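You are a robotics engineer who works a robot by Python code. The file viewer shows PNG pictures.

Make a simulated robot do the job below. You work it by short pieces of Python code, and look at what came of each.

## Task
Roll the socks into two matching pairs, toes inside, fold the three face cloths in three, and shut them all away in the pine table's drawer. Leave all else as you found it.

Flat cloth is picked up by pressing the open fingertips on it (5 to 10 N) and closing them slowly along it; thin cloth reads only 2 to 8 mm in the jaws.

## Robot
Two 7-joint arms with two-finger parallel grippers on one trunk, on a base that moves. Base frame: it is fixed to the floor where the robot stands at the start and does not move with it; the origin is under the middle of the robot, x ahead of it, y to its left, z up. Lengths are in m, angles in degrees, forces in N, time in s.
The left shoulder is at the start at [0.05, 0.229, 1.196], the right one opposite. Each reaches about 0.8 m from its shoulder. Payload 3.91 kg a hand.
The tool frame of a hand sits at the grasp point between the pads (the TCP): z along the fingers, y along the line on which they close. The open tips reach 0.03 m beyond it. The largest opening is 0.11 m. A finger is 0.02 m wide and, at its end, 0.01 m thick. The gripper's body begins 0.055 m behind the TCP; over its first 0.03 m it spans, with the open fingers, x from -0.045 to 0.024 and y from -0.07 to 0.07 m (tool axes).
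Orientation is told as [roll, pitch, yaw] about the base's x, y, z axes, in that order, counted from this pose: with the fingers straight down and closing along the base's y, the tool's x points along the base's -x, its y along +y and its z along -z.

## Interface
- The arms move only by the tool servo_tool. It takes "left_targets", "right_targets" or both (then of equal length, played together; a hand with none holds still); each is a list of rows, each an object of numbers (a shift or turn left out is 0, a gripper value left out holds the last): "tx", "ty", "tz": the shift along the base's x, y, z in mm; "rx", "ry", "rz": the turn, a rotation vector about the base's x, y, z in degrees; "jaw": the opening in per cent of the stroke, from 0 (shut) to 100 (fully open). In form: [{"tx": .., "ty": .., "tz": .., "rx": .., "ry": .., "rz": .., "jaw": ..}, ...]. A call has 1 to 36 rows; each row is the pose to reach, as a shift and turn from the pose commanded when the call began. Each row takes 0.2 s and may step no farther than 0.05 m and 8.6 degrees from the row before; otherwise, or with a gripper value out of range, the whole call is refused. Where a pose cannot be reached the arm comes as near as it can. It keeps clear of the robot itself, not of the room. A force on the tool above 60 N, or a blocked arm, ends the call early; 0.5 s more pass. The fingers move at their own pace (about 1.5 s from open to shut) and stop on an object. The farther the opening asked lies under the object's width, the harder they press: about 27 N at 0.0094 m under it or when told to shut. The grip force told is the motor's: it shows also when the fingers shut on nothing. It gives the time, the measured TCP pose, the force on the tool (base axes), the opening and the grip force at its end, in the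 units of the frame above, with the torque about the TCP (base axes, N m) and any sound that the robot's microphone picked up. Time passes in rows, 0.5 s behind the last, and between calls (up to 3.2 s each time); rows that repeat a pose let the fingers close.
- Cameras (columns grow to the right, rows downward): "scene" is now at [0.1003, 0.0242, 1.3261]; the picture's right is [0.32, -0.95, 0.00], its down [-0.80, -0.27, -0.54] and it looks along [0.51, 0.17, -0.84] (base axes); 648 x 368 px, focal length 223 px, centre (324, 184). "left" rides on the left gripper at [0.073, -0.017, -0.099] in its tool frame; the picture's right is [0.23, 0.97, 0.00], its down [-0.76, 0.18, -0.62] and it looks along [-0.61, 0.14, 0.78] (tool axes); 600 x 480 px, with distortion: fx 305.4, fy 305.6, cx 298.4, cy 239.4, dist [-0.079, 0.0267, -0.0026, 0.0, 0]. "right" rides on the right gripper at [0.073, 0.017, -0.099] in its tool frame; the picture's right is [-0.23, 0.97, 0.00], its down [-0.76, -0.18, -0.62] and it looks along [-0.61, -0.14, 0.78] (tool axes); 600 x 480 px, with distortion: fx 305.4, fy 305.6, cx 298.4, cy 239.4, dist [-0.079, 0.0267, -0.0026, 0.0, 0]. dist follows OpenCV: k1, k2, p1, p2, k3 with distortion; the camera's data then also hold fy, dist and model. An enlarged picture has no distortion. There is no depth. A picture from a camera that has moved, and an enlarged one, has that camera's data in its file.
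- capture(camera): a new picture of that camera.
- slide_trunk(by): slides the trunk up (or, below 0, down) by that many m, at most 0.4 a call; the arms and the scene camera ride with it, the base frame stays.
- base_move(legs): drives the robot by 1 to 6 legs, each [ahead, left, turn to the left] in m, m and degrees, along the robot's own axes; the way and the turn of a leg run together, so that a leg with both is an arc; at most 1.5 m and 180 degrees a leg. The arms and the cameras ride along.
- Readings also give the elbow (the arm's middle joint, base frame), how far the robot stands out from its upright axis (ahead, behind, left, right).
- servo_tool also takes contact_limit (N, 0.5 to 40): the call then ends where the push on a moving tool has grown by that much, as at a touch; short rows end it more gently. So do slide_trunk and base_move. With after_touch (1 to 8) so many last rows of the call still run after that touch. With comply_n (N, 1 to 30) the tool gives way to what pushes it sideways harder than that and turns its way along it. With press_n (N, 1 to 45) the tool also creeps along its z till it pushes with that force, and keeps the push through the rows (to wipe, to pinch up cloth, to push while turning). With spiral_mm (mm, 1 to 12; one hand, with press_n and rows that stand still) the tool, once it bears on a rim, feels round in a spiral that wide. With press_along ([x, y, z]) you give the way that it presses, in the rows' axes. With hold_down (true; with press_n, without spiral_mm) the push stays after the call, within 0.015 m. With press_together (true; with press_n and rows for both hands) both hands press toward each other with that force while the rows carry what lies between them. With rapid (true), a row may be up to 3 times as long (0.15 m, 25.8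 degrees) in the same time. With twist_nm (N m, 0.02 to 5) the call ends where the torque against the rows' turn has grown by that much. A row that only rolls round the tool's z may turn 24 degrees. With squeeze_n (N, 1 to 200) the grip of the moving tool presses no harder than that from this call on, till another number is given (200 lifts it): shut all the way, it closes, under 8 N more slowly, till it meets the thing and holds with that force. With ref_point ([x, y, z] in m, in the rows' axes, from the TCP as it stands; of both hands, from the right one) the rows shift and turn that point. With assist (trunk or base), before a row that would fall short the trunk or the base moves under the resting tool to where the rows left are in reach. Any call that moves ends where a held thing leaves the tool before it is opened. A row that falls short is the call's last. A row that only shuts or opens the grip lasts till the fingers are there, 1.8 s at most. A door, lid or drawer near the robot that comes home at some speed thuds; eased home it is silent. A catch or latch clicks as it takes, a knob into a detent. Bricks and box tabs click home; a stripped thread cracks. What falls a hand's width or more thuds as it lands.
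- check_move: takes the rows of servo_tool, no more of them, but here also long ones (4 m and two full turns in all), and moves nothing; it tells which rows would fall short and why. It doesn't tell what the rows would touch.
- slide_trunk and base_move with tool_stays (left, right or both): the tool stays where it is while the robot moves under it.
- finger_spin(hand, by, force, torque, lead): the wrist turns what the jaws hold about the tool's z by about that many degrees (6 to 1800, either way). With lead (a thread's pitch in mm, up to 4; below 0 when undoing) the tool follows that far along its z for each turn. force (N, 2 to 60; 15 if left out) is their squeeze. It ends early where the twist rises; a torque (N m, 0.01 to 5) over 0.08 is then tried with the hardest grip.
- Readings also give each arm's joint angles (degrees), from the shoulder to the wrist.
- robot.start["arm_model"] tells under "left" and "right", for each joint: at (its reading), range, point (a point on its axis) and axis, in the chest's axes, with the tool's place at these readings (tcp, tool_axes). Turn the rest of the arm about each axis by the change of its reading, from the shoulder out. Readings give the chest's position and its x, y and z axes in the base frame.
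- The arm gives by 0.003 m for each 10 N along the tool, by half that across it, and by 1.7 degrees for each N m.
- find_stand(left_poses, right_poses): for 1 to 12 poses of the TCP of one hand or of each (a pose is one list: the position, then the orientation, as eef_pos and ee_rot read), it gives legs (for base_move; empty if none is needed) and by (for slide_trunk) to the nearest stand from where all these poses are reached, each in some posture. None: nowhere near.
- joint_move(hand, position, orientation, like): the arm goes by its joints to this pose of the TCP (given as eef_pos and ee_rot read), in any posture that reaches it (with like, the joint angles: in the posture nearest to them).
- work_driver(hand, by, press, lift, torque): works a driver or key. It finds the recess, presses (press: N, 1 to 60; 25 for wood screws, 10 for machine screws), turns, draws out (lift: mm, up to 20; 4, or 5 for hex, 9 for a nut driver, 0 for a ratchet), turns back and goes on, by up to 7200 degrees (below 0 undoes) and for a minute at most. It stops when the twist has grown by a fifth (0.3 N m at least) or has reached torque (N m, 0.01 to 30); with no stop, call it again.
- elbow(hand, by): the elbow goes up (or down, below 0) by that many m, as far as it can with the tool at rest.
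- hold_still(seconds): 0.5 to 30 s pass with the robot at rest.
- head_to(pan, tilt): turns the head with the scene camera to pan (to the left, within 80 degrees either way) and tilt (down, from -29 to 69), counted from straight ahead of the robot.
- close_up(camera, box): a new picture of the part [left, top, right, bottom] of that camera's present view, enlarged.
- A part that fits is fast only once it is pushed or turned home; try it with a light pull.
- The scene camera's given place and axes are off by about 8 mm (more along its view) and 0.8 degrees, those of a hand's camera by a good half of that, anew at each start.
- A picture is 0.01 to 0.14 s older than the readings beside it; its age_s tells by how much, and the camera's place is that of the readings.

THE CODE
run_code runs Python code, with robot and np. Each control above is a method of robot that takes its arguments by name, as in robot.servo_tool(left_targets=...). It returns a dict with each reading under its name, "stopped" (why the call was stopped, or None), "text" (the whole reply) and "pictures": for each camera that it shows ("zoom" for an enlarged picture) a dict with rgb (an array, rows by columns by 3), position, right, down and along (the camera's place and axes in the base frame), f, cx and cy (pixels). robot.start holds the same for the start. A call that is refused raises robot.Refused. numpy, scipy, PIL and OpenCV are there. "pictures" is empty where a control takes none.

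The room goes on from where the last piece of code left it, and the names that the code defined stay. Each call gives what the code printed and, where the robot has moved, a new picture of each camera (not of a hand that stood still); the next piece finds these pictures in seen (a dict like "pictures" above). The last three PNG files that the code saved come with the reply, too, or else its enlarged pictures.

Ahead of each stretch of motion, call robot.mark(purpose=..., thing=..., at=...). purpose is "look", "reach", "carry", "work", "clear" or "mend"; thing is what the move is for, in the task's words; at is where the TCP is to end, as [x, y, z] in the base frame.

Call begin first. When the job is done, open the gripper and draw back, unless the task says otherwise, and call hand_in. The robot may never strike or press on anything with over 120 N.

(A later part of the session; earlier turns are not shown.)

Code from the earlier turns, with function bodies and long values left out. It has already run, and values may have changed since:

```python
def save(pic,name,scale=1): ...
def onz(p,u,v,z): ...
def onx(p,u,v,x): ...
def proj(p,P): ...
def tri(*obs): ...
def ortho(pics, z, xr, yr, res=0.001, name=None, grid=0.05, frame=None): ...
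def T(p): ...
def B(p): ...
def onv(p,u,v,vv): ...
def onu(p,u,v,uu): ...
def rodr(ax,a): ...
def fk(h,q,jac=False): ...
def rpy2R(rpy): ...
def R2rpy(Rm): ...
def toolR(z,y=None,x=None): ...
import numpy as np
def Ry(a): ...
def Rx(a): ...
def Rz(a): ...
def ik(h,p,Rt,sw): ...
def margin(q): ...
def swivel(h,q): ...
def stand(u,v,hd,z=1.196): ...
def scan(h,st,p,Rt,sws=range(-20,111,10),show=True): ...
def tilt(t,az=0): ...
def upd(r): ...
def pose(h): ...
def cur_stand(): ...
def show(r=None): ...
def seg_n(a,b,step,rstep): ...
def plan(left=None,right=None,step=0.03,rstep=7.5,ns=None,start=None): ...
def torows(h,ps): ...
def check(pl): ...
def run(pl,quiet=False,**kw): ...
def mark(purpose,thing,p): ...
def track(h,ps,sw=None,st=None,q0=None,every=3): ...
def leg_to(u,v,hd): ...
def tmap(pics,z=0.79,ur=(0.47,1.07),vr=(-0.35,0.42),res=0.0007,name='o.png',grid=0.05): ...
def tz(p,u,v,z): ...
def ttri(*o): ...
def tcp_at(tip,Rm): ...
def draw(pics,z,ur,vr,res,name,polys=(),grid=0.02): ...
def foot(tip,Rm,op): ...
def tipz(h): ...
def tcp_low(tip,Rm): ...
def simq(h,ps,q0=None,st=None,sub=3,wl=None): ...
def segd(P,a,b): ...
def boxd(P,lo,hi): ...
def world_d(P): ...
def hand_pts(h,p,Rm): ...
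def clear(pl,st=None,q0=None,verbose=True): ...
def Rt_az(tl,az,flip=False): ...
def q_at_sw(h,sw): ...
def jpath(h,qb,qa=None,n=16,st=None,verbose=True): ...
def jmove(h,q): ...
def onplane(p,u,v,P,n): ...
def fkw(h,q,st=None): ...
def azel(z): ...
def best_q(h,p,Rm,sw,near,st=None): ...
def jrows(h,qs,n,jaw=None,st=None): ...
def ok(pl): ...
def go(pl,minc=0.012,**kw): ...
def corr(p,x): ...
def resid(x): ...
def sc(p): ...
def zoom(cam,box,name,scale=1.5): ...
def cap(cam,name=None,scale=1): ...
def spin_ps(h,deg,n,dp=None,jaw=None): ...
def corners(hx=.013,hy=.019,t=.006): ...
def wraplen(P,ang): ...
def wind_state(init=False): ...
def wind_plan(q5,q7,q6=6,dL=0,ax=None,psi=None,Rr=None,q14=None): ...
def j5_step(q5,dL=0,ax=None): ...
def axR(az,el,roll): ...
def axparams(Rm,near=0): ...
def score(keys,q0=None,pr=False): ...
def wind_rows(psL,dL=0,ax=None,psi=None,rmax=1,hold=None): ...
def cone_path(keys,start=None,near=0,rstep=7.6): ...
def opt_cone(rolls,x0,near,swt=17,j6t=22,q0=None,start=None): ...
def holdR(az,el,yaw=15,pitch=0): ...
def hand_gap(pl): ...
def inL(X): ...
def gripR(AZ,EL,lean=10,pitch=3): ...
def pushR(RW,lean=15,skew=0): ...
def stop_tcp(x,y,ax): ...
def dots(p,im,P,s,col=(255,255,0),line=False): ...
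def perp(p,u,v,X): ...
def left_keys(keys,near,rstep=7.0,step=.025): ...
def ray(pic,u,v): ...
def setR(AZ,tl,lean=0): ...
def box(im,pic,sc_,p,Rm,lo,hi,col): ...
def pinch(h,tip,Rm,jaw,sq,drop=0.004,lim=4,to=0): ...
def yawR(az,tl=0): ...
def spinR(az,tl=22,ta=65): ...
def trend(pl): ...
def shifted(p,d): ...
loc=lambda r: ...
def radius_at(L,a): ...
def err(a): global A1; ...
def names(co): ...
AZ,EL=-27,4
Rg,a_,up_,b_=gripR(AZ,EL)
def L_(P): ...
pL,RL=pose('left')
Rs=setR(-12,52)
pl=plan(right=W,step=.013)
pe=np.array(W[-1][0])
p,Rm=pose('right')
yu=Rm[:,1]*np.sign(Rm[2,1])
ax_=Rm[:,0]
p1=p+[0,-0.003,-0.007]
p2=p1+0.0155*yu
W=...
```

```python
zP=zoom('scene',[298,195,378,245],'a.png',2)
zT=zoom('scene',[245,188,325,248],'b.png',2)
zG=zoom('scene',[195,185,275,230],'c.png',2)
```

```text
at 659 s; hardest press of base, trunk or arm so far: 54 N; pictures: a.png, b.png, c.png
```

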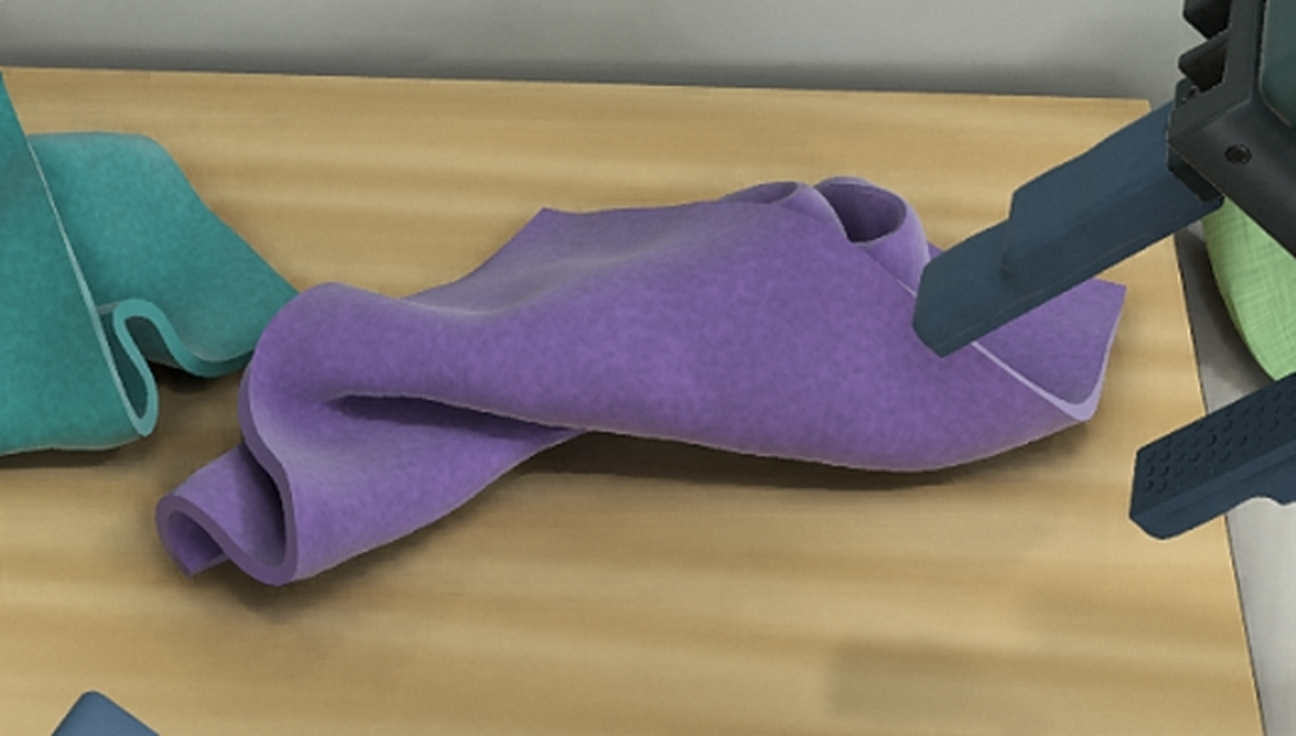

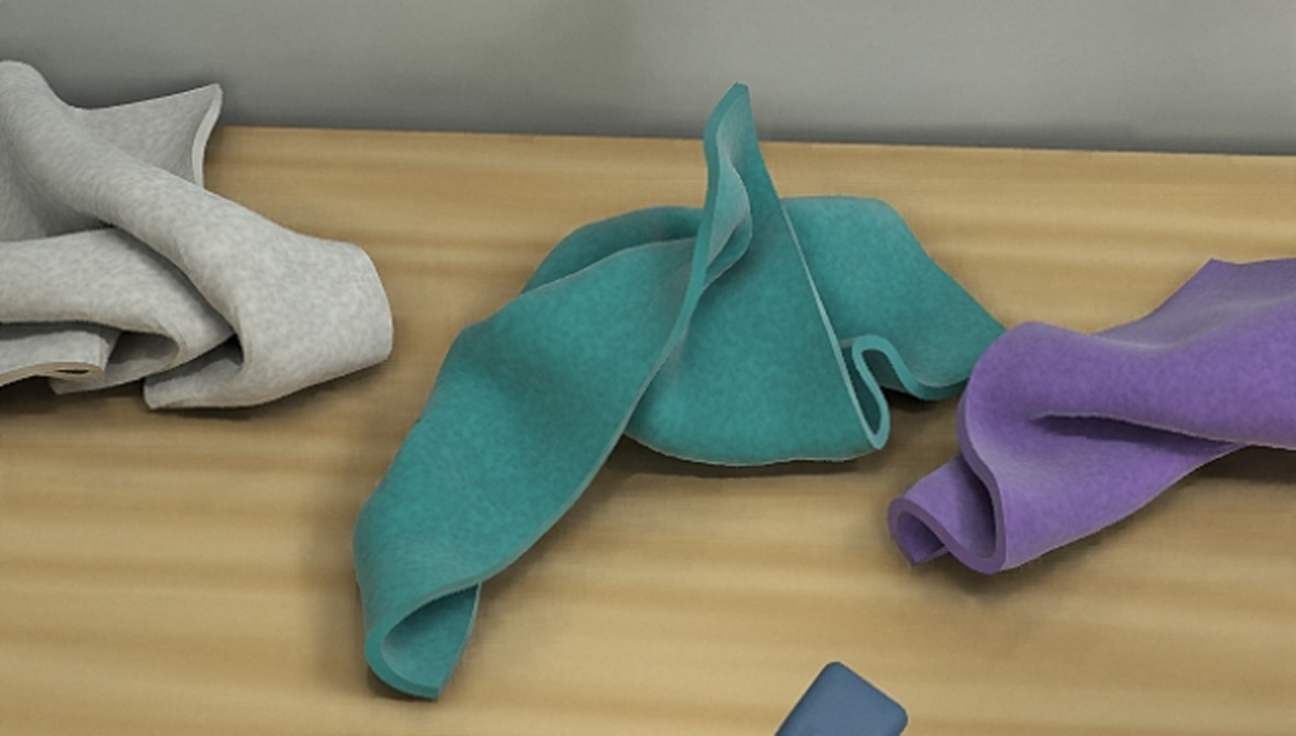

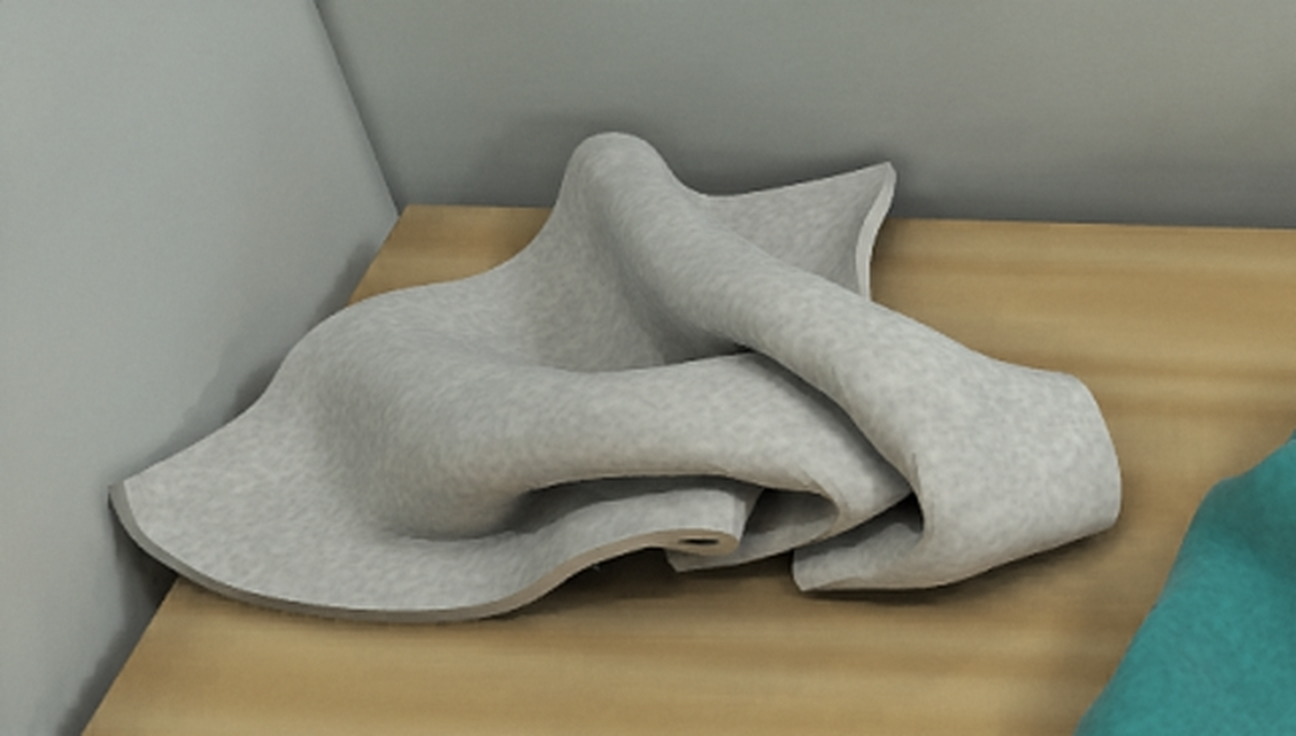

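```python
cl=zoom('left',[360,130,520,370],'a.png',1.5)
cr=zoom('right',[70,0,310,180],'b.png',1.5)
```

```text
at 659 s; hardest press of base, trunk or arm so far: 54 N; pictures: a.png, b.png
```

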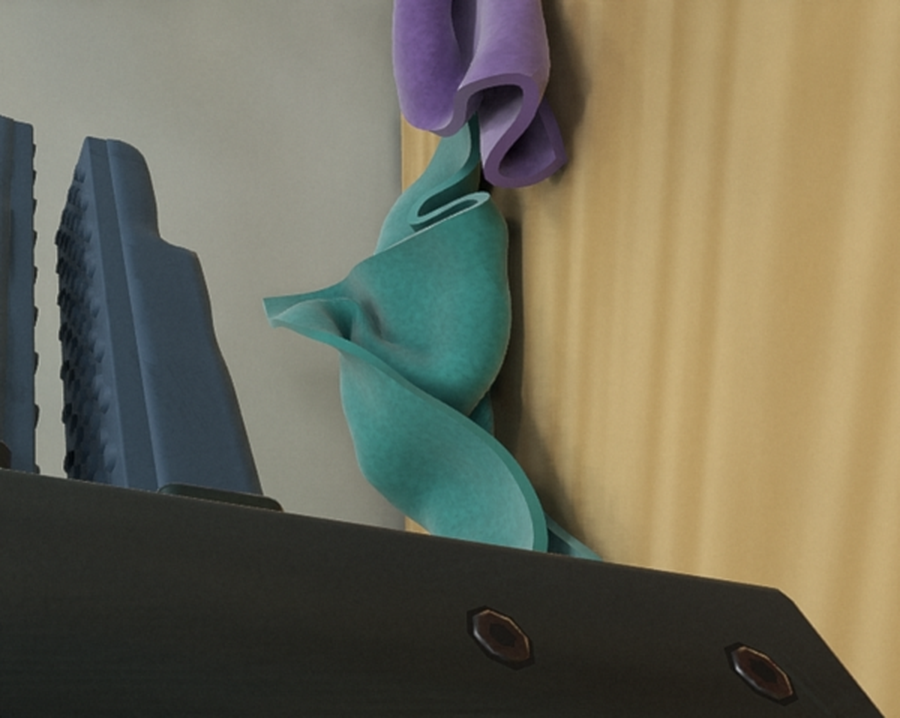

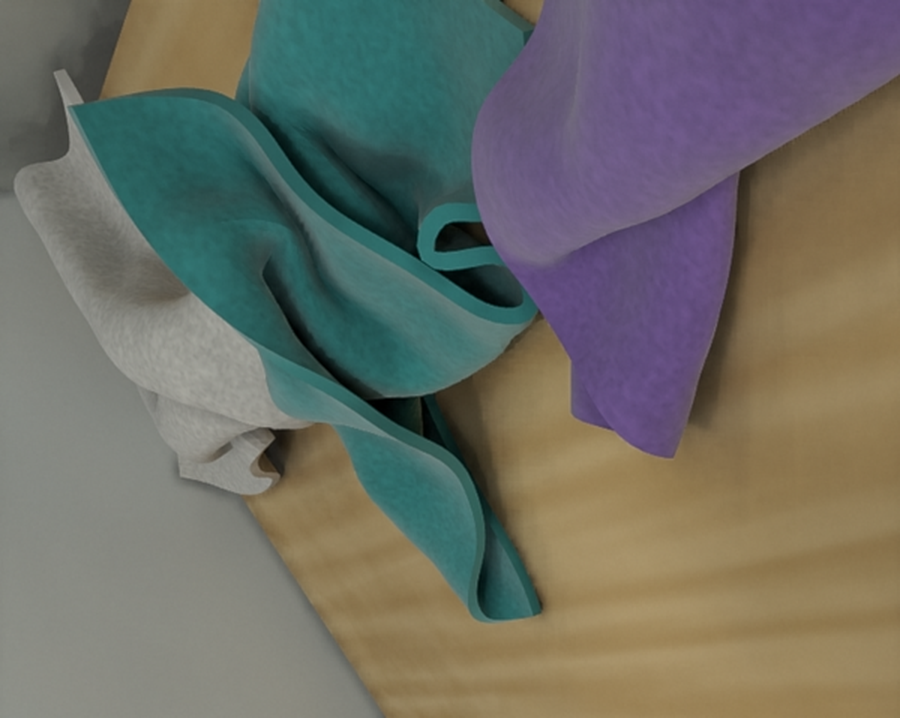

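```python
s=1.5
print('T2',ttri((zT,740/2,85/2),(cl,264/s,298/s),(cr,72/s,106/s)))
print('T1',ttri((zT,437/2,697/2),(cr,541/s,612/s)))
print('curl',ttri((zT,368/2,655/2),(cr,478/s,617/s)))
print('P1',ttri((zT,915/2,563/2),(cl,567/s,158/s)))
def epi(pa,xy,pb,poly):
    "point on polyline in pb that best matches xy in pa"
    poly=np.array(poly,float); best=(9,)
    for a,b in zip(poly[:-1],poly[1:]):
        for f in np.linspace(0,1,25):
            X,e=ttri((pa,)+tuple(xy),(pb,)+tuple(a+(b-a)*f))
            if e<best[0]: best=(e,X)
    return best[1],best[0]
edge_r=np.array([(541,612),(500,620),(476,610),(484,540),(475,490),(450,455),(390,420),(330,380),(265,345),(190,290),(130,220),(72,106)])/s
pts=[]
for xy in ((437,697),(395,685),(368,650),(385,615),(430,595),(480,580),(550,530),(610,450),(660,365),(692,290),(708,200),(710,130),(740,85)):
    X,e=epi(zT,(xy[0]/2,xy[1]/2),cr,edge_r); pts.append(X); print(xy,X,e)
pts=np.array(pts); print(np.linalg.norm(np.diff(pts,axis=0),axis=1).sum())
```

```text
T2 (array([0.9381, 0.0202, 0.8836]), np.float64(0.0072))
T1 (array([0.7659, 0.0904, 0.8059]), np.float64(0.004))
curl (array([0.7715, 0.1095, 0.8209]), np.float64(0.0069))
P1 (array([ 0.8201, -0.0435,  0.7978]), np.float64(0.0035))
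(437, 697) [0.7659 0.0904 0.8059] 0.004
(395, 685) [0.767  0.1019 0.8034] 0.0004
(368, 650) [0.7702 0.1084 0.8143] 0.0001
(385, 615) [0.7751 0.1033 0.8238] 0.0
(430, 595) [0.7774 0.0901 0.8301] 0.0001
(480, 580) [0.7787 0.0755 0.836 ] 0.0
(550, 530) [0.7962 0.0593 0.8371] 0.0
(610, 450) [0.832  0.0498 0.8304] 0.0
(660, 365) [0.8488 0.036  0.8494] 0.0001
(692, 290) [0.8652 0.0278 0.8646] 0.0001
(708, 200) [0.8856 0.0247 0.8818] 0.0
(710, 130) [0.908  0.027  0.8896] 0.0001
(740, 85) [0.9264 0.0205 0.8919] 0.0001
0.251904041827815
at 659 s; hardest press of base, trunk or arm so far: 54 N; pictures: none, as the robot has not moved
```

```python
Rt1=axR(8,-37,520); tipT=np.array([0.792,0.104,0.8245])
pT1=tcp_at(tipT,Rt1)
def tips(p,Rm,op): return np.array([[p+Rm@np.array([x,s_*(op/2+y),.03]) for x in(-.01,.01) for y in(0,.01)] for s_ in(1,-1)])
print(np.round(tips(pT1,Rt1,.05),3))
pre=pT1+np.array([-0.045,-0.006,0.02])
psL=left_keys([((0.665,0.03,0.945),-8,-16,475),(pre,8,-37,520)],430)
psL=[(p,Rm,6+39*(i+1)/len(psL)) for i,(p,Rm,j) in enumerate(psL)]
w,o=clear({'left':psL+[(pT1,Rt1,45)]})
for x in o['left'][::3]: print(np.round(x[0]).astype(int),np.round(x[1],2))
print(check({'left':psL+[(pT1,Rt1,45)]})['text'])
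```

```text
[[[0.784 0.083 0.81 ]
  [0.783 0.073 0.807]
  [0.796 0.077 0.825]
  [0.796 0.068 0.822]]

 [[0.788 0.131 0.824]
  [0.788 0.14  0.827]
  [0.8   0.125 0.839]
  [0.801 0.135 0.842]]]
  left clear (0.022, 'body', 'table', 19) margin 2 err 0.001 end q [ 18 -19  10  69 -15 -32 153] E [0.33 0.03 1.  ]
[ -2  14 -34  98   2   4  83] [0.19 0.17 0.97]
[ -5  10 -28 102   6  -6  88] [0.18 0.15 0.97]
[ -7   4 -21 104   9 -16  93] [0.18 0.11 0.97]
[ -8  -6 -13 105   8 -26  99] [0.18 0.06 0.97]
[ -5 -17  -3 100   5 -31 106] [0.21 0.02 0.98]
[  1 -21   3  93  -4 -35 125] [0.25 0.   0.99]
[  8 -21   7  84 -14 -38 150] [0.28 0.01 0.99]
20 rows; left hand would fall short: row 19, 20 (row 19: the arm would meet the robot's body; short by 0.009 m and 5.0 degrees; another posture of the arm reaches the last pose; with assist the robot looks for a place from which the rows are in reach)
left hand would fall short: row 19, 20 (row 19: the arm would meet the robot's body; short by 0.009 m and 5.0 degrees; another posture of the arm reaches the last pose; with assist the robot looks for a place from which the rows are in reach)
at 659 s; hardest press of base, trunk or arm so far: 54 N; pictures: scene
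```

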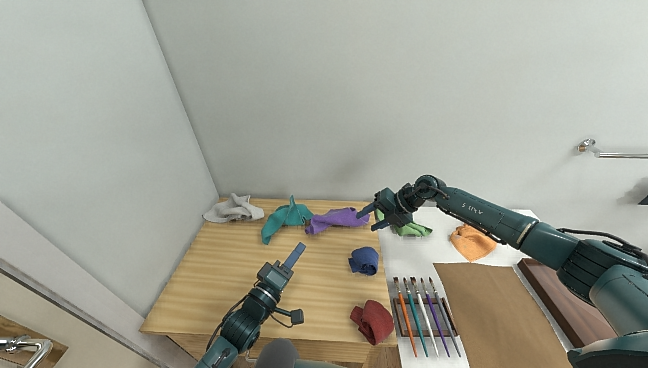

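```python
scan('left',cur_stand(),pT1,Rt1,range(-10,41,10))
for az,ro in ((0,520),(-5,515),(0,510),(-10,520)):
    Rt1=axR(az,-37,ro); pT1=tcp_at(tipT,Rt1); pre=pT1-0.05*Rt1[:,2]+[0,0,-0.008]
    psL=left_keys([((0.69,0.01,0.945),-22,-12,460),(pre,az,-37,ro)],430)
    print(az,ro); w,o=clear({'left':psL+[(pT1,Rt1,45)]}); print(min(x[1][1] for x in o['left']), min(x[0][1] for x in o['left']))
```

```text
-10 [ 18 -10  -4  68 -16 -34 170] m2 E [0.32 0.07 0.99]
   10 [  20    1  -21   68  -15  -37 -171] m1 E [0.32 0.12 0.99]
   20 [  22    6  -29   68  -14  -39 -162] m10 E [0.33 0.15 1.  ]
   30 [  26   11  -38   68  -12  -40 -153] m19 E [0.34 0.17 1.01]
   40 [  29   15  -47   68  -10  -41 -145] m27 E [0.35 0.19 1.02]
0 520
  left clear (0.022, 'body', 'table', 18) margin 6 err 0.001 end q [ 18 -16  10  69   0 -35 137] E [0.32 0.04 1.  ]
0.02830504646208662 -17.259516043146785
-5 515
  left clear (0.018, 'body', 'table', 17) margin 14 err 0.001 end q [ 18  -9   2  69  10 -36 132] E [0.32 0.08 0.99]
0.07187315662548405 -8.61282068486751
0 510
  left clear (0.016, 'body', 'table', 17) margin 9 err 0.001 end q [ 18 -13   6  69   0 -35 131] E [0.32 0.05 1.  ]
0.043004726201561816 -14.130784002262399
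-10 520
  left clear (0.022, 'body', 'table', 17) margin 19 err 0.001 end q [ 19  -4  -2  68  19 -37 132] E [0.32 0.1  0.99]
0.10147328934930935 -3.9683631863757967
at 659 s; hardest press of base, trunk or arm so far: 54 N; pictures: none, as the robot has not moved
```

```python
az,ro=-5,519
Rt1=axR(az,-37,ro); pT1=tcp_at(tipT,Rt1); pre=pT1-0.045*Rt1[:,2]+[0,0,-0.008]
psL=left_keys([((0.69,0.01,0.945),-22,-12,460),(pre,az,-37,ro)],430)
psL=[(p,Rm,6+39*(i+1)/len(psL)) for i,(p,Rm,j) in enumerate(psL)]
mark('reach','teal face cloth',pT1)
r=go({'left':psL})
cl=zoom('left',[170,30,430,240],'a.png',1.5)
```

```text
left clear (0.04, 'body', 'table', 16) margin 13 err 0.001 end q [ 11 -10   3  82   9 -42 134] E [0.29 0.07 0.98]
17 rows; every row is in reach
left p [0.7318 0.1089 0.8613] z [ 0.79 -0.07 -0.6 ] x [ 0.53 -0.4   0.74] open 0.0493 grip 0.0 F [-0.6 -1.5 -0.6] q [ 11  -3  -5  82   9 -41 145] E [0.281 0.1   0.979] sw -3
right p [ 0.7731 -0.2473  0.9518] z [ 0.14  0.65 -0.74] x [ 0.98 -0.21  0.01] open 0.0554 grip 0.1 F [-0.8  1.2 -1.8] q [ 50  47 -61  77 -81  54  33] E [ 0.494 -0.527  1.142] sw 75
t 663.3 chest [ 0.1909 -0.1303  1.2788] hd [0.2177, -0.0772, 25.6] out [0.62, 0.3, 0.3, 0.51]
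  > left joints allow a turn about the tool's z of: [360.0, 0.0]
  > hardest press of base, trunk or arm so far: 54 N
  > stops so far: 1
at 663 s; hardest press of base, trunk or arm so far: 54 N; pictures: scene, left, a.png
```

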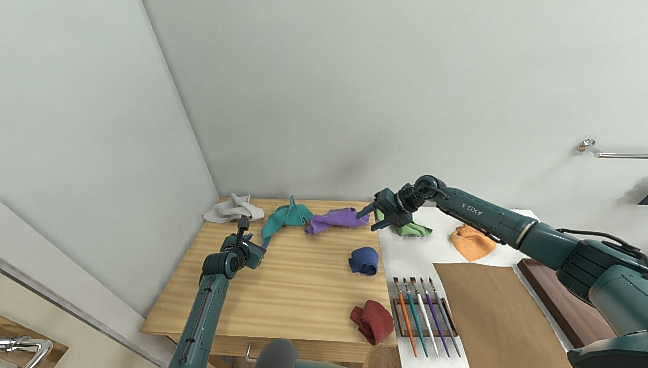

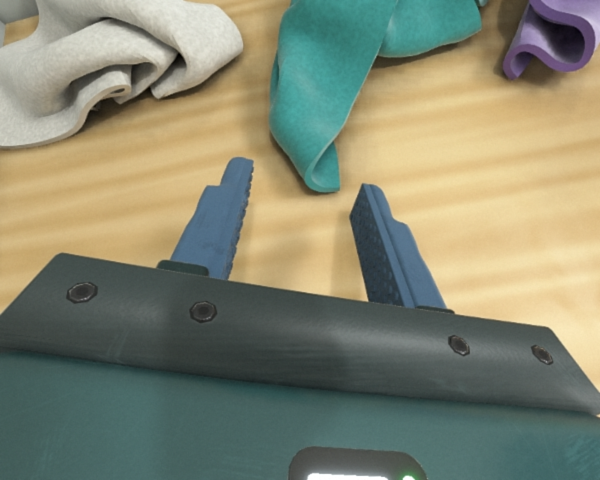

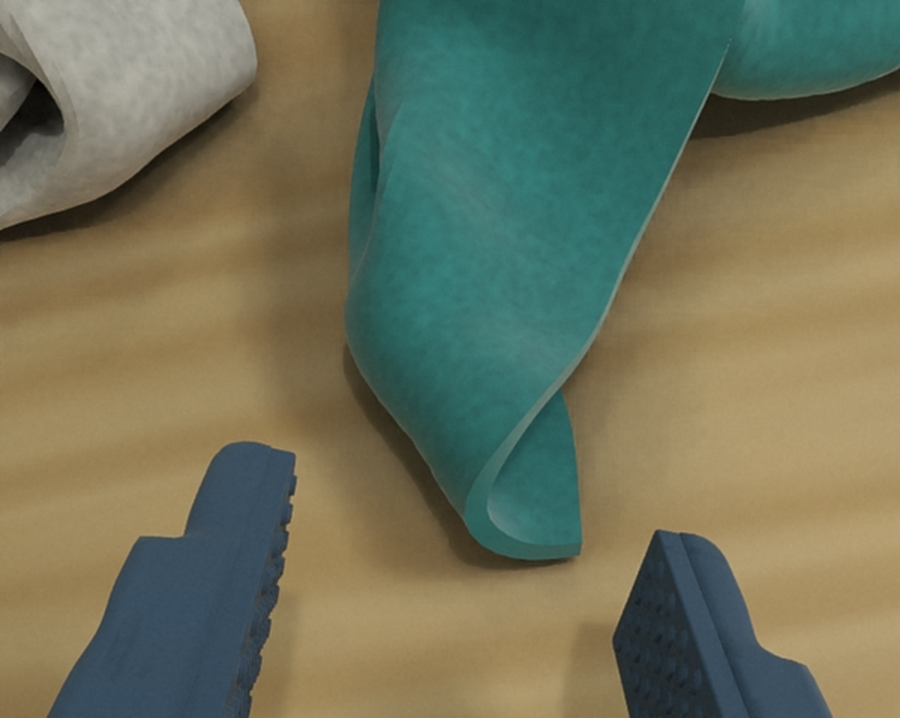

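```python
edge_l=np.array([(580,550),(520,552),(485,535),(475,505),(490,465),(525,418),(565,372),(600,320),(660,195),(728,40)])/1.5
for xy in ((437,692),(395,680),(372,650),(388,618),(430,597),(480,580),(550,530)):
    print(xy,*epi(zT,(xy[0]/2,xy[1]/2),cl,edge_l))
for nm,xy,z in (('tip',(580,550),.804),('stubedge',(562,392),.804),('left1',(430,462),.815),('left2',(380,395),.815),('left3',(347,325),.815)):
    print(nm,tz(cl,xy[0]/1.5,xy[1]/1.5,z))
print(np.round(tips(pT1,Rt1,.05),3))
```

```text
(437, 692) [0.7776 0.0937 0.7876] 0.0015
(395, 680) [0.7637 0.0962 0.815 ] 0.004
(372, 650) [0.7536 0.0963 0.8406] 0.003
(388, 618) [0.7476 0.0896 0.8586] 0.0
(430, 597) [0.7852 0.0936 0.8194] 0.0
(480, 580) [0.7992 0.084  0.8098] 0.0001
(550, 530) [0.8168 0.0669 0.8116] 0.0
tip [0.77   0.0824 0.804 ]
stubedge [0.8031 0.0793 0.804 ]
left1 [0.7881 0.1066 0.815 ]
left2 [0.8037 0.1136 0.815 ]
left3 [0.8201 0.1176 0.815 ]
[[[0.779 0.085 0.81 ]
  [0.776 0.076 0.807]
  [0.79  0.077 0.825]
  [0.787 0.068 0.822]]

 [[0.794 0.131 0.824]
  [0.797 0.14  0.827]
  [0.805 0.123 0.839]
  [0.808 0.132 0.842]]]
at 663 s; hardest press of base, trunk or arm so far: 54 N; pictures: none, as the robot has not moved
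```

```python
tipT=np.array([0.800,0.094,0.8245]); pT1=tcp_at(tipT,Rt1)
W=[(pT1+[-0.032,0.003,0.002],Rt1,45),(pT1,Rt1,45)]
r=go(plan(left=W,step=.01),quiet=True)
r=run(plan(left=[(pT1,Rt1,22),(pT1,Rt1,0),(pT1,Rt1,0)],ns=[2,3,2]),squeeze_n=14)
cl=zoom('left',[170,30,430,240],'a.png',1.5)
```

```text
left clear (0.021, 'body', 'table', 6) margin 18 err 0.000 end q [ 20  -5  -6  66   8 -34 145] E [0.33 0.1  1.  ]
7 rows; every row is in reach
left p [0.7761 0.0965 0.8426] z [ 0.8  -0.07 -0.6 ] x [ 0.53 -0.4   0.75] open 0.0025 grip 14.0 F [-0.3 -1.5 -0.5] q [ 20  -6  -5  66   8 -34 144] E [0.328 0.093 0.995] sw -5
right p [ 0.7733 -0.2474  0.952 ] z [ 0.14  0.65 -0.74] x [ 0.98 -0.21  0.01] open 0.0554 grip 0.0 F [-0.6  1.  -1.7] q [ 50  47 -61  77 -81  54  33] E [ 0.494 -0.527  1.142] sw 75
t 668.7 chest [ 0.191  -0.1303  1.2787] hd [0.2177, -0.0772, 25.6] out [0.65, 0.3, 0.3, 0.51]
  > left_mean force: [0.04, -1.43, -0.49]
  > right_mean force: [-1.0, 0.84, -1.74]
  > left joints allow a turn about the tool's z of: [360.0, -10.0]
  > hardest press of base, trunk or arm so far: 54 N
  > stops so far: 1
at 669 s; hardest press of base, trunk or arm so far: 54 N; pictures: scene, left, a.png
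```

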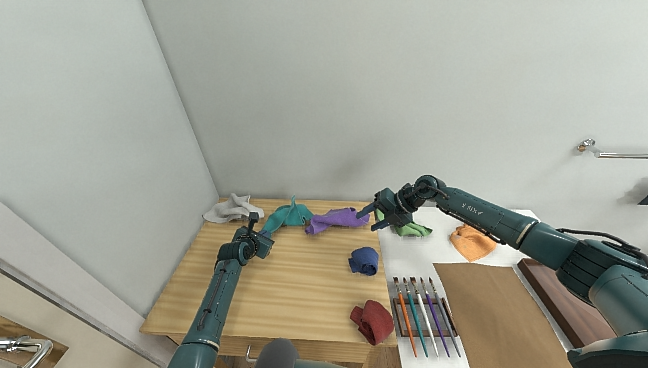

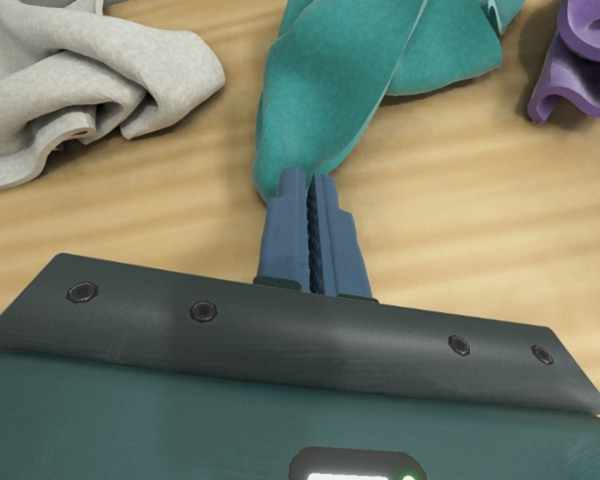

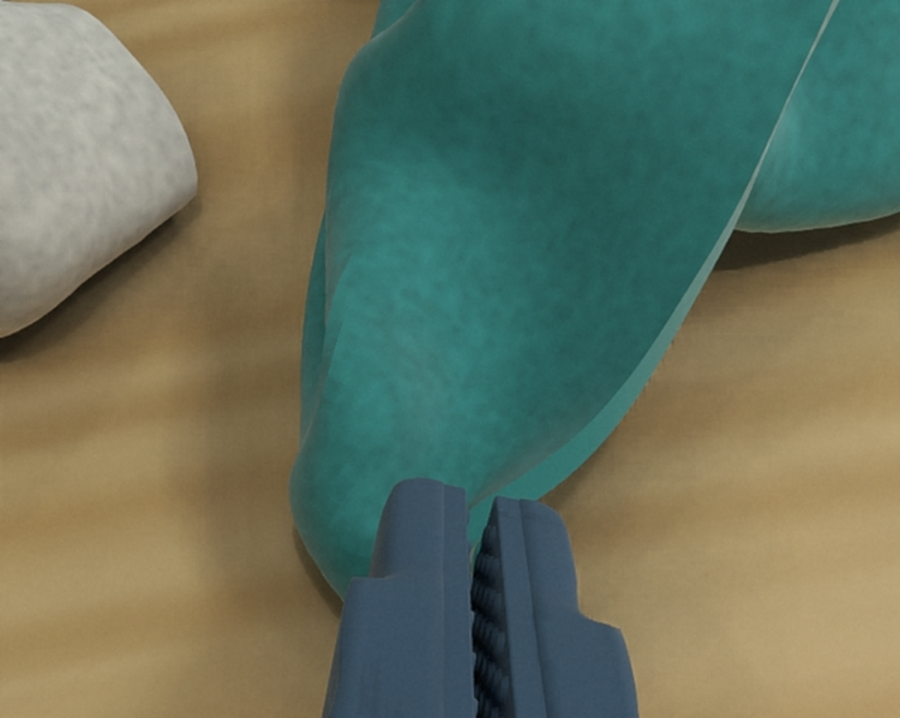

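```python
psL=left_keys([((0.74,0.09,0.93),-10,-40,500),((0.71,0.085,1.05),-16,-42,470),((0.70,0.085,1.17),-20,-42,450)],519,rstep=6,step=.022)
n=len(psL); pR,RR=pose('right')
Rr=toolR(tilt(75,65),x=[0,0,1])
pr=plan(right=[((0.70,-0.22,1.02),Rr,60)],ns=[n])['right']
pl={'left':psL,'right':pr}; hand_gap(pl)
mark('work','teal face cloth',psL[-1][0])
r=go(pl,minc=.018)
z1=zoom('scene',[200,120,380,300],'a.png',2)
```

```text
hand gap 0.234 8
  left clear (0.037, 'body', 'table', 0) margin 19 err 0.001 end q [ 43  20 -22 113  38 -93 100] E [0.39 0.24 1.08]
  right clear (0.144, 'body', 'white', 3) margin 39 err 0.001 end q [ 17  54 -35 105 -65  25 -65] E [ 0.39 -0.58  1.1 ]
17 rows; every row is in reach
left p [0.6999 0.0849 1.1707] z [ 0.7  -0.25 -0.67] x [-0.34 -0.94  0.  ] open 0.0025 grip 14.1 F [-0.3 -1.4 -1.2] q [ 43  20 -23 113  38 -93 101] E [0.394 0.241 1.078] sw 30
right p [ 0.7    -0.2202  1.0207] z [ 0.4   0.88 -0.26] x [0.11 0.23 0.97] open 0.0643 grip 0.1 F [-1.4  1.8 -1.5] q [ 17  54 -36 105 -65  25 -65] E [ 0.392 -0.576  1.102] sw 70
t 672.6 chest [ 0.191  -0.1303  1.2784] hd [0.2177, -0.0772, 25.6] out [0.57, 0.3, 0.4, 0.55]
  > left joints allow a turn about the tool's z of: [310.0, -110.0]
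  > right joints allow a turn about the tool's z of: [350.0, -110.0]
  > hardest press of base, trunk or arm so far: 54 N
  > stops so far: 1
at 673 s; hardest press of base, trunk or arm so far: 54 N; pictures: scene, right, left, a.png
```

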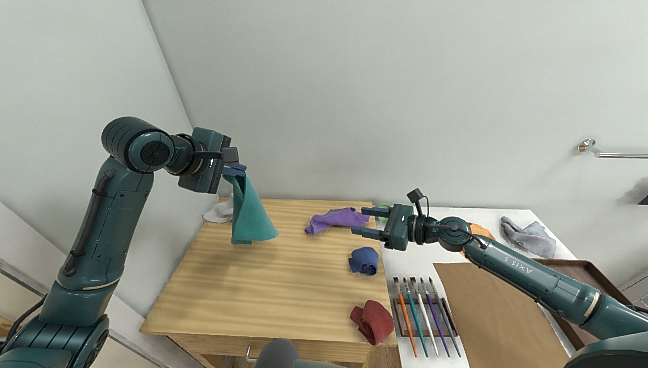

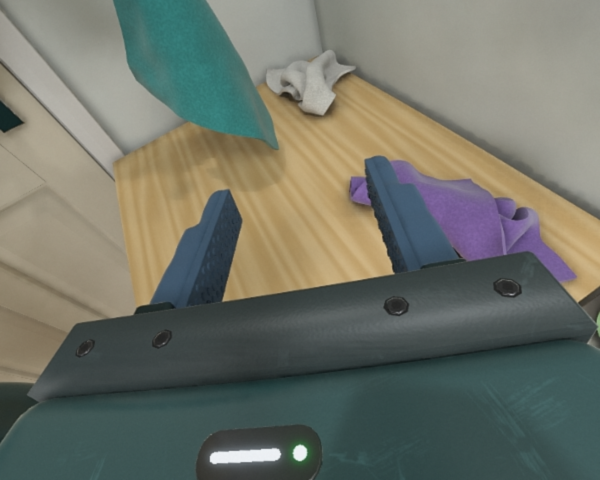

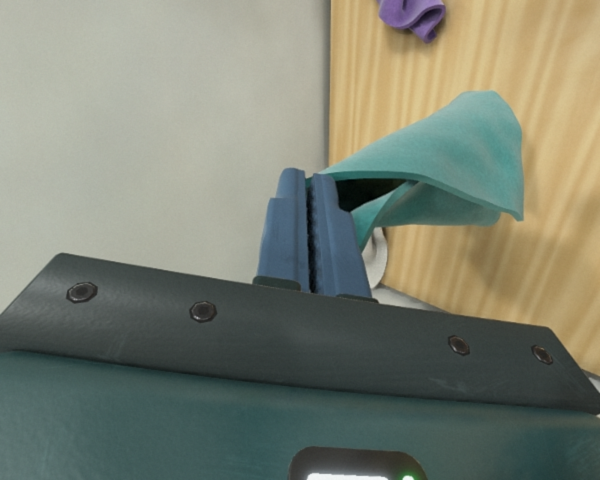

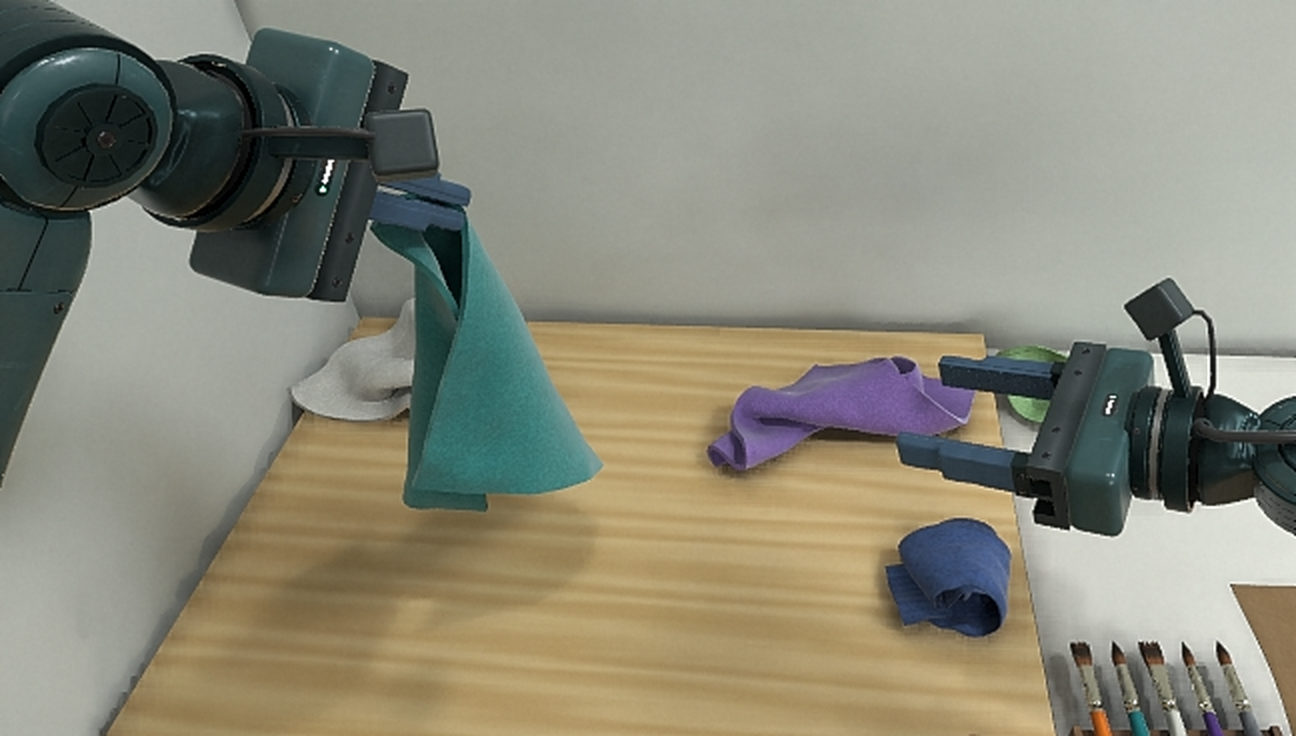

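```python
z1=zoom('scene',[215,165,295,250],'a.png',2)
cl=zoom('left',[310,80,550,270],'b.png',1.5)
cr=zoom('right',[90,0,310,170],'c.png',1.5)
```

```text
at 676 s; hardest press of base, trunk or arm so far: 54 N; pictures: a.png, b.png, c.png
```

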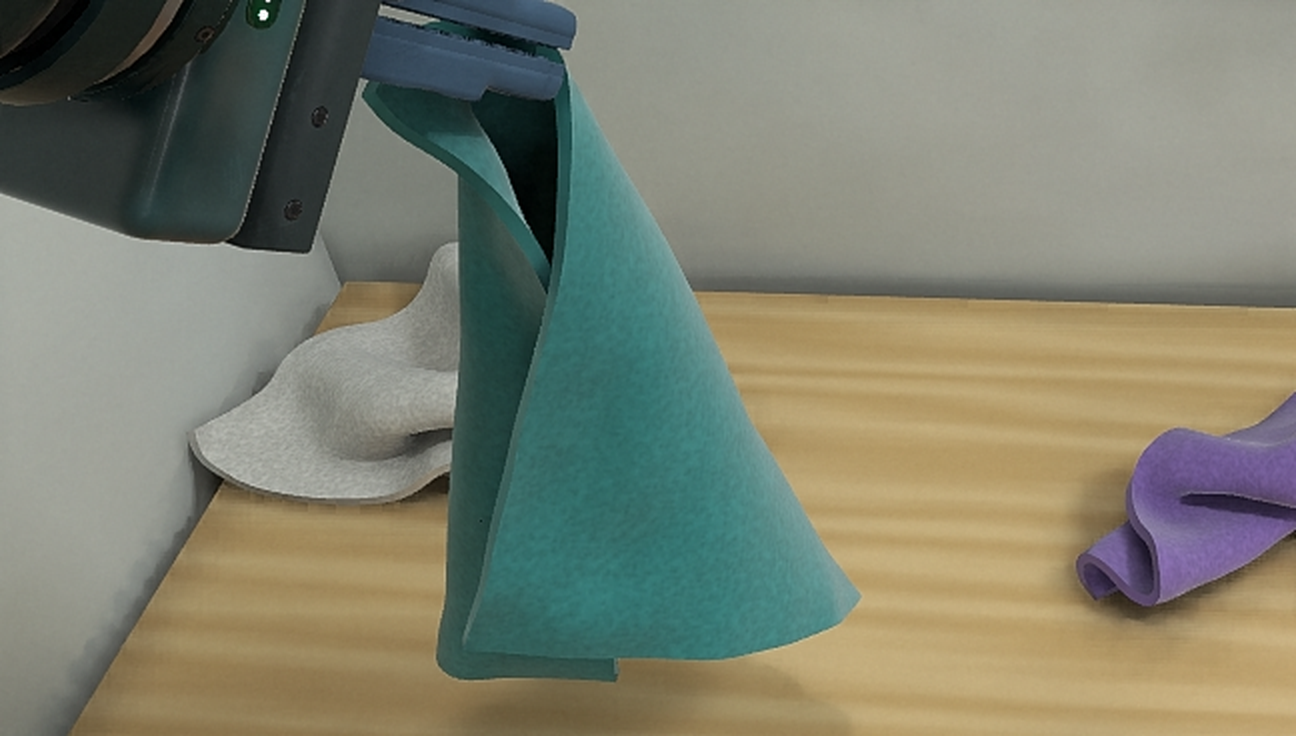

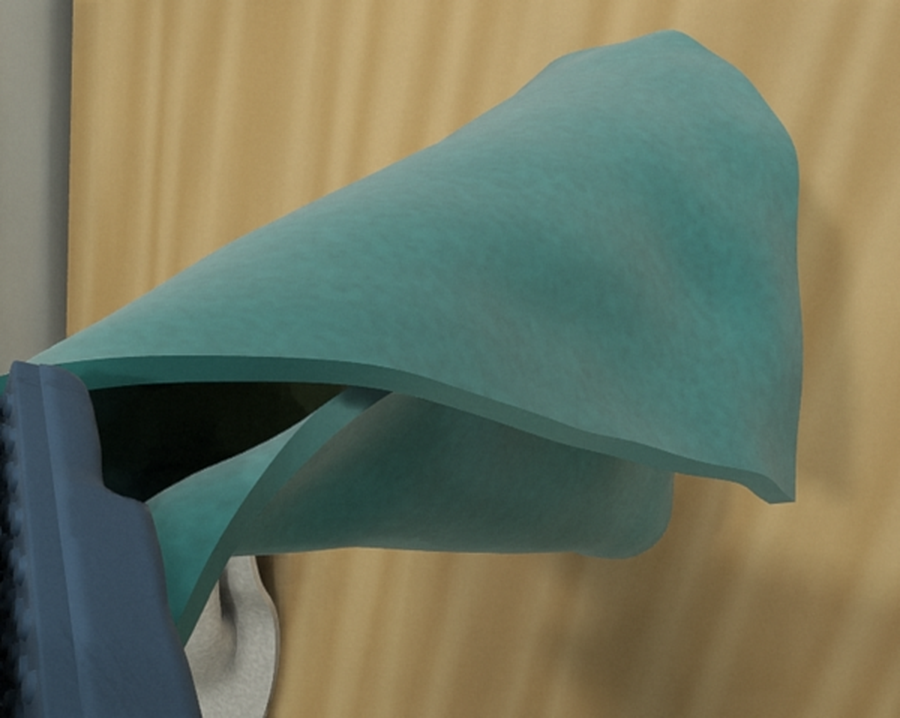

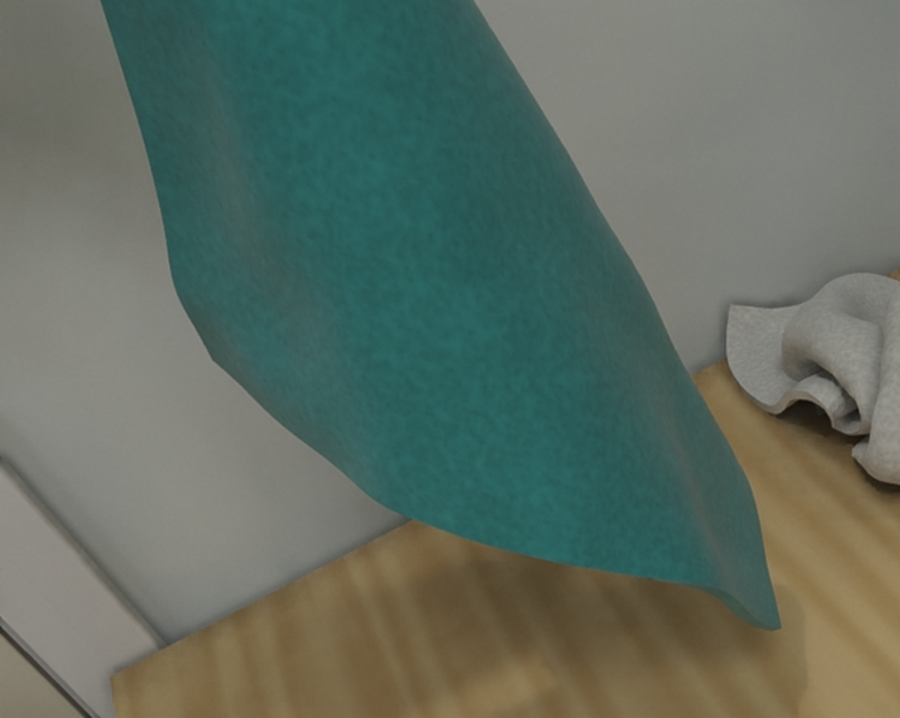

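```python
s=1.5
print('T2',ttri((z1,466/2,650/2),(cl,792/s,500/s)),ttri((z1,466/2,650/2),(cr,178/s,290/s)))
print('T3',ttri((z1,858/2,597/2),(cr,780/s,628/s)))
bot=np.array([(178,290),(212,360),(330,460),(385,508),(500,550),(710,590),(780,628)])/s
for xy in ((500,652),(560,656),(640,658),(720,658),(790,642),(842,622)): print(xy,*epi(z1,(xy[0]/2,xy[1]/2),cr,bot))
side=np.array([(792,500),(740,475),(600,440),(400,375),(250,365),(60,370)])/s
for xy in ((475,610),(490,540),(515,430),(548,300),(562,180)): print('side',xy,*epi(z1,(xy[0]/2,xy[1]/2),cl,side))
print('T4',ttri((z1,616/2,680/2),(cl,660/s,540/s)), pose('left')[0]+.03*pose('left')[1][:,2])
```

```text
T2 (array([0.6487, 0.115 , 0.9797]), np.float64(0.0058)) (array([0.6487, 0.118 , 0.9989]), np.float64(0.0128))
T3 (array([0.77  , 0.044 , 0.8632]), np.float64(0.0046))
(500, 652) [0.6677 0.1244 0.9518] 0.0001
(560, 656) [0.6727 0.1088 0.9443] 0.0001
(640, 658) [0.7004 0.0982 0.9095] 0.0013
(720, 658) [0.6821 0.0616 0.9416] 0.005
(790, 642) [0.6737 0.0341 0.9632] 0.0056
(842, 622) [0.6787 0.0183 0.9662] 0.0048
side (475, 610) [0.6465 0.1079 1.001 ] 0.0043
side (490, 540) [0.6429 0.0962 1.0358] 0.0021
side (515, 430) [0.6419 0.0807 1.0807] 0.0
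side (548, 300) [0.6574 0.0699 1.1127] 0.0
side (562, 180) [0.6593 0.0584 1.1511] 0.0
T4 (array([0.6875, 0.1237, 0.9133]), np.float64(0.0211)) [0.7208 0.0773 1.1505]
at 676 s; hardest press of base, trunk or arm so far: 54 N; pictures: none, as the robot has not moved
```

```python
pL,RL=pose('left'); tipL=pL+.03*RL[:,2]
T2=tz(z1,466/2,650/2,0.965); print(T2,np.linalg.norm(T2-tipL))
for yaw,tipn,azr in ((55,(0.755,0.05,1.16),28),(60,(0.77,0.06,1.16),30),(45,(0.76,0.04,1.16),22)):
    Rn=Rz(np.radians(yaw))@RL; tipn=np.array(tipn); T2n=tipn+Rz(np.radians(yaw))@(T2-tipL)
    Rr=axR(azr,0,180); pre=T2n+[0,0,0.025]-0.085*Rr[:,2]
    pl=plan(left=[(tcp_at(tipn,Rn),Rn,0)],right=[(pre,Rr,45)],rstep=5); print(yaw,T2n); hand_gap(pl); clear(pl); print(check(pl)['text'])
```

```text
[0.6583 0.1285 0.965 ] 0.2023612752491894
55 [0.6772 0.0282 0.9745]
hand gap 0.134 8
  left clear (0.048, 'upper', 'lever', 0) margin 2 err 0.001 end q [  51   -8  -33   93  -20 -112  135] E [0.45 0.09 1.1 ]
  right clear (0.15, 'wrist', 'table', 10) margin 11 err 0.010 end q [  62   12 -120  105  -38  -91  -67] E [ 0.55 -0.35  1.13]
11 rows; right hand would fall short: row 8, 9, 10, 11 (row 8: the arm would meet the robot's body; short by 0.018 m and 3.0 degrees; another posture of the arm reaches the last pose; with assist the robot looks for a place from which the rows are in reach)
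right hand would fall short: row 8, 9, 10, 11 (row 8: the arm would meet the robot's body; short by 0.018 m and 3.0 degrees; another posture of the arm reaches the last pose; with assist the robot looks for a place from which the rows are in reach)
60 [0.6944 0.0316 0.9745]
hand gap 0.136 9
  left clear (0.048, 'upper', 'lever', 0) margin 2 err 0.001 end q [  56   -5  -38   87  -14 -113  144] E [0.47 0.11 1.12]
  right clear (0.147, 'fore', 'table', 11) margin 29 err 0.009 end q [ 30  20 -82 104 -58 -60 -89] E [ 0.45 -0.41  1.02]
12 rows; right hand would fall short: row 9, 10, 11, 12 (row 9: the arm would meet the robot's body; short by 0.018 m and 3.0 degrees; another posture of the arm reaches the last pose; with assist the robot looks for a place from which the rows are in reach)
right hand would fall short: row 9, 10, 11, 12 (row 9: the arm would meet the robot's body; short by 0.018 m and 3.0 degrees; another posture of the arm reaches the last pose; with assist the robot looks for a place from which the rows are in reach)
45 [0.6796 0.0321 0.9745]
hand gap 0.13 7
  left clear (0.049, 'upper', 'lever', 0) margin 5 err 0.000 end q [  55    1  -40   97   -3 -110  139] E [0.46 0.14 1.11]
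  right clear (0.131, 'upper', 'white', 9) margin 27 err 0.007 end q [ 21  12 -76 101 -65 -65 -95] E [ 0.4  -0.37  0.99]
10 rows; right hand would fall short: row 7, 8, 9, 10 (row 7: the arm would meet the robot's body; short by 0.024 m and 5.0 degrees; another posture of the arm reaches the last pose; with assist the robot looks for a place from which the rows are in reach)
right hand would fall short: row 7, 8, 9, 10 (row 7: the arm would meet the robot's body; short by 0.024 m and 5.0 degrees; another posture of the arm reaches the last pose; with assist the robot looks for a place from which the rows are in reach)
at 676 s; hardest press of base, trunk or arm so far: 54 N; pictures: scene
```

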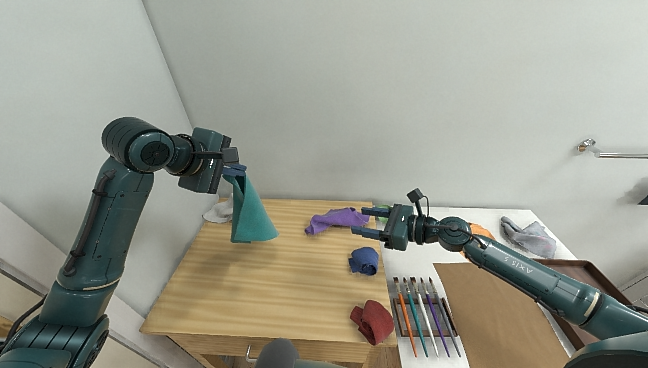

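```python
for az,el,ro,tipn in ((5,-40,500,(0.78,0.04,1.16)),(0,-42,505,(0.77,0.03,1.16)),(10,-35,500,(0.79,0.05,1.16))):
    Rn=axR(az,el,ro)
    Rr=axR(52,-3,180)
    pl=plan(left=[(tcp_at(tipn,Rn),Rn,0)],right=[((0.645,-0.135,1.0),Rr,50)],rstep=5); hand_gap(pl); clear(pl); print(check(pl)['text'][:200])
```

```text
hand gap 0.211 13
  left clear (0.047, 'upper', 'lever', 0) margin 13 err 0.000 end q [ 45  -5 -23 101  -3 -97 159] E [0.43 0.11 1.07]
  right clear (0.154, 'fore', 'table', 13) margin 31 err 0.000 end q [ 18  48 -58 113 -72 -15 -67] E [ 0.4  -0.55  1.07]
14 rows; every row is in reach
every row is in reach
hand gap 0.206 13
  left clear (0.047, 'upper', 'lever', 0) margin 12 err 0.000 end q [ 45  -6 -22 102   1 -99 160] E [0.43 0.11 1.07]
  right clear (0.154, 'fore', 'table', 13) margin 31 err 0.000 end q [ 18  48 -58 113 -72 -15 -67] E [ 0.4  -0.55  1.07]
14 rows; every row is in reach
every row is in reach
hand gap 0.208 14
  left clear (0.046, 'upper', 'lever', 0) margin 11 err 0.000 end q [ 43  -6 -23 101 -10 -91 161] E [0.43 0.1  1.07]
  right clear (0.154, 'fore', 'table', 14) margin 31 err 0.000 end q [ 18  48 -58 113 -72 -15 -67] E [ 0.4  -0.55  1.07]
15 rows; every row is in reach
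every row is in reach
at 676 s; hardest press of base, trunk or arm so far: 54 N; pictures: scene
```

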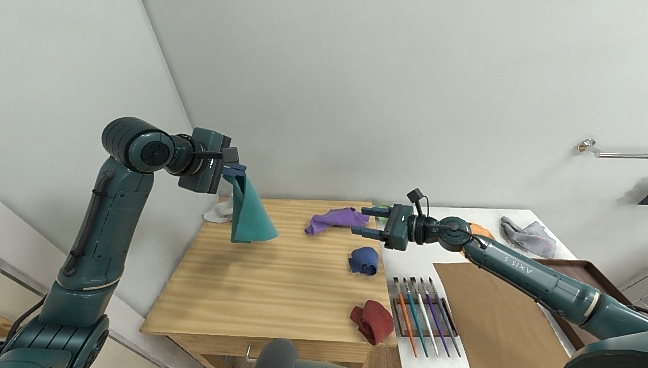

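```python
Rn=axR(5,-40,500); Rr=axR(52,-3,180)
pl=plan(left=[(tcp_at((0.78,0.04,1.16),Rn),Rn,0)],right=[((0.645,-0.135,1.0),Rr,50)],rstep=5)
mark('reach','teal face cloth',(0.645,-0.135,1.0))
r=go(pl)
z1=zoom('scene',[235,150,345,270],'a.png',2)
```

```text
left clear (0.047, 'upper', 'lever', 0) margin 13 err 0.000 end q [ 45  -5 -23 101  -3 -97 159] E [0.43 0.11 1.07]
  right clear (0.154, 'fore', 'table', 13) margin 31 err 0.000 end q [ 18  48 -58 113 -72 -15 -67] E [ 0.4  -0.55  1.07]
14 rows; every row is in reach
left p [0.7574 0.0379 1.1783] z [ 0.76  0.07 -0.64] x [ 0.55 -0.6   0.58] open 0.0025 grip 14.1 F [-0.5 -1.3 -0.5] q [ 44  -8 -21 101  -6 -96 156] E [0.431 0.094 1.071] sw 9
right p [ 0.6452 -0.1346  0.9999] z [ 0.62  0.78 -0.05] x [0.03 0.04 1.  ] open 0.0554 grip 0.0 F [-1.1  1.5 -1.6] q [ 20  48 -61 113 -72 -16 -66] E [ 0.402 -0.549  1.075] sw 68
t 679.6 chest [ 0.1909 -0.1301  1.2786] hd [0.2177, -0.0772, 25.6] out [0.62, 0.3, 0.3, 0.52]
  > left joints allow a turn about the tool's z of: [360.0, -20.0]
  > right joints allow a turn about the tool's z of: [360.0, -120.0]
  > hardest press of base, trunk or arm so far: 54 N
  > stops so far: 1
at 680 s; hardest press of base, trunk or arm so far: 54 N; pictures: scene, right, left, a.png
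```

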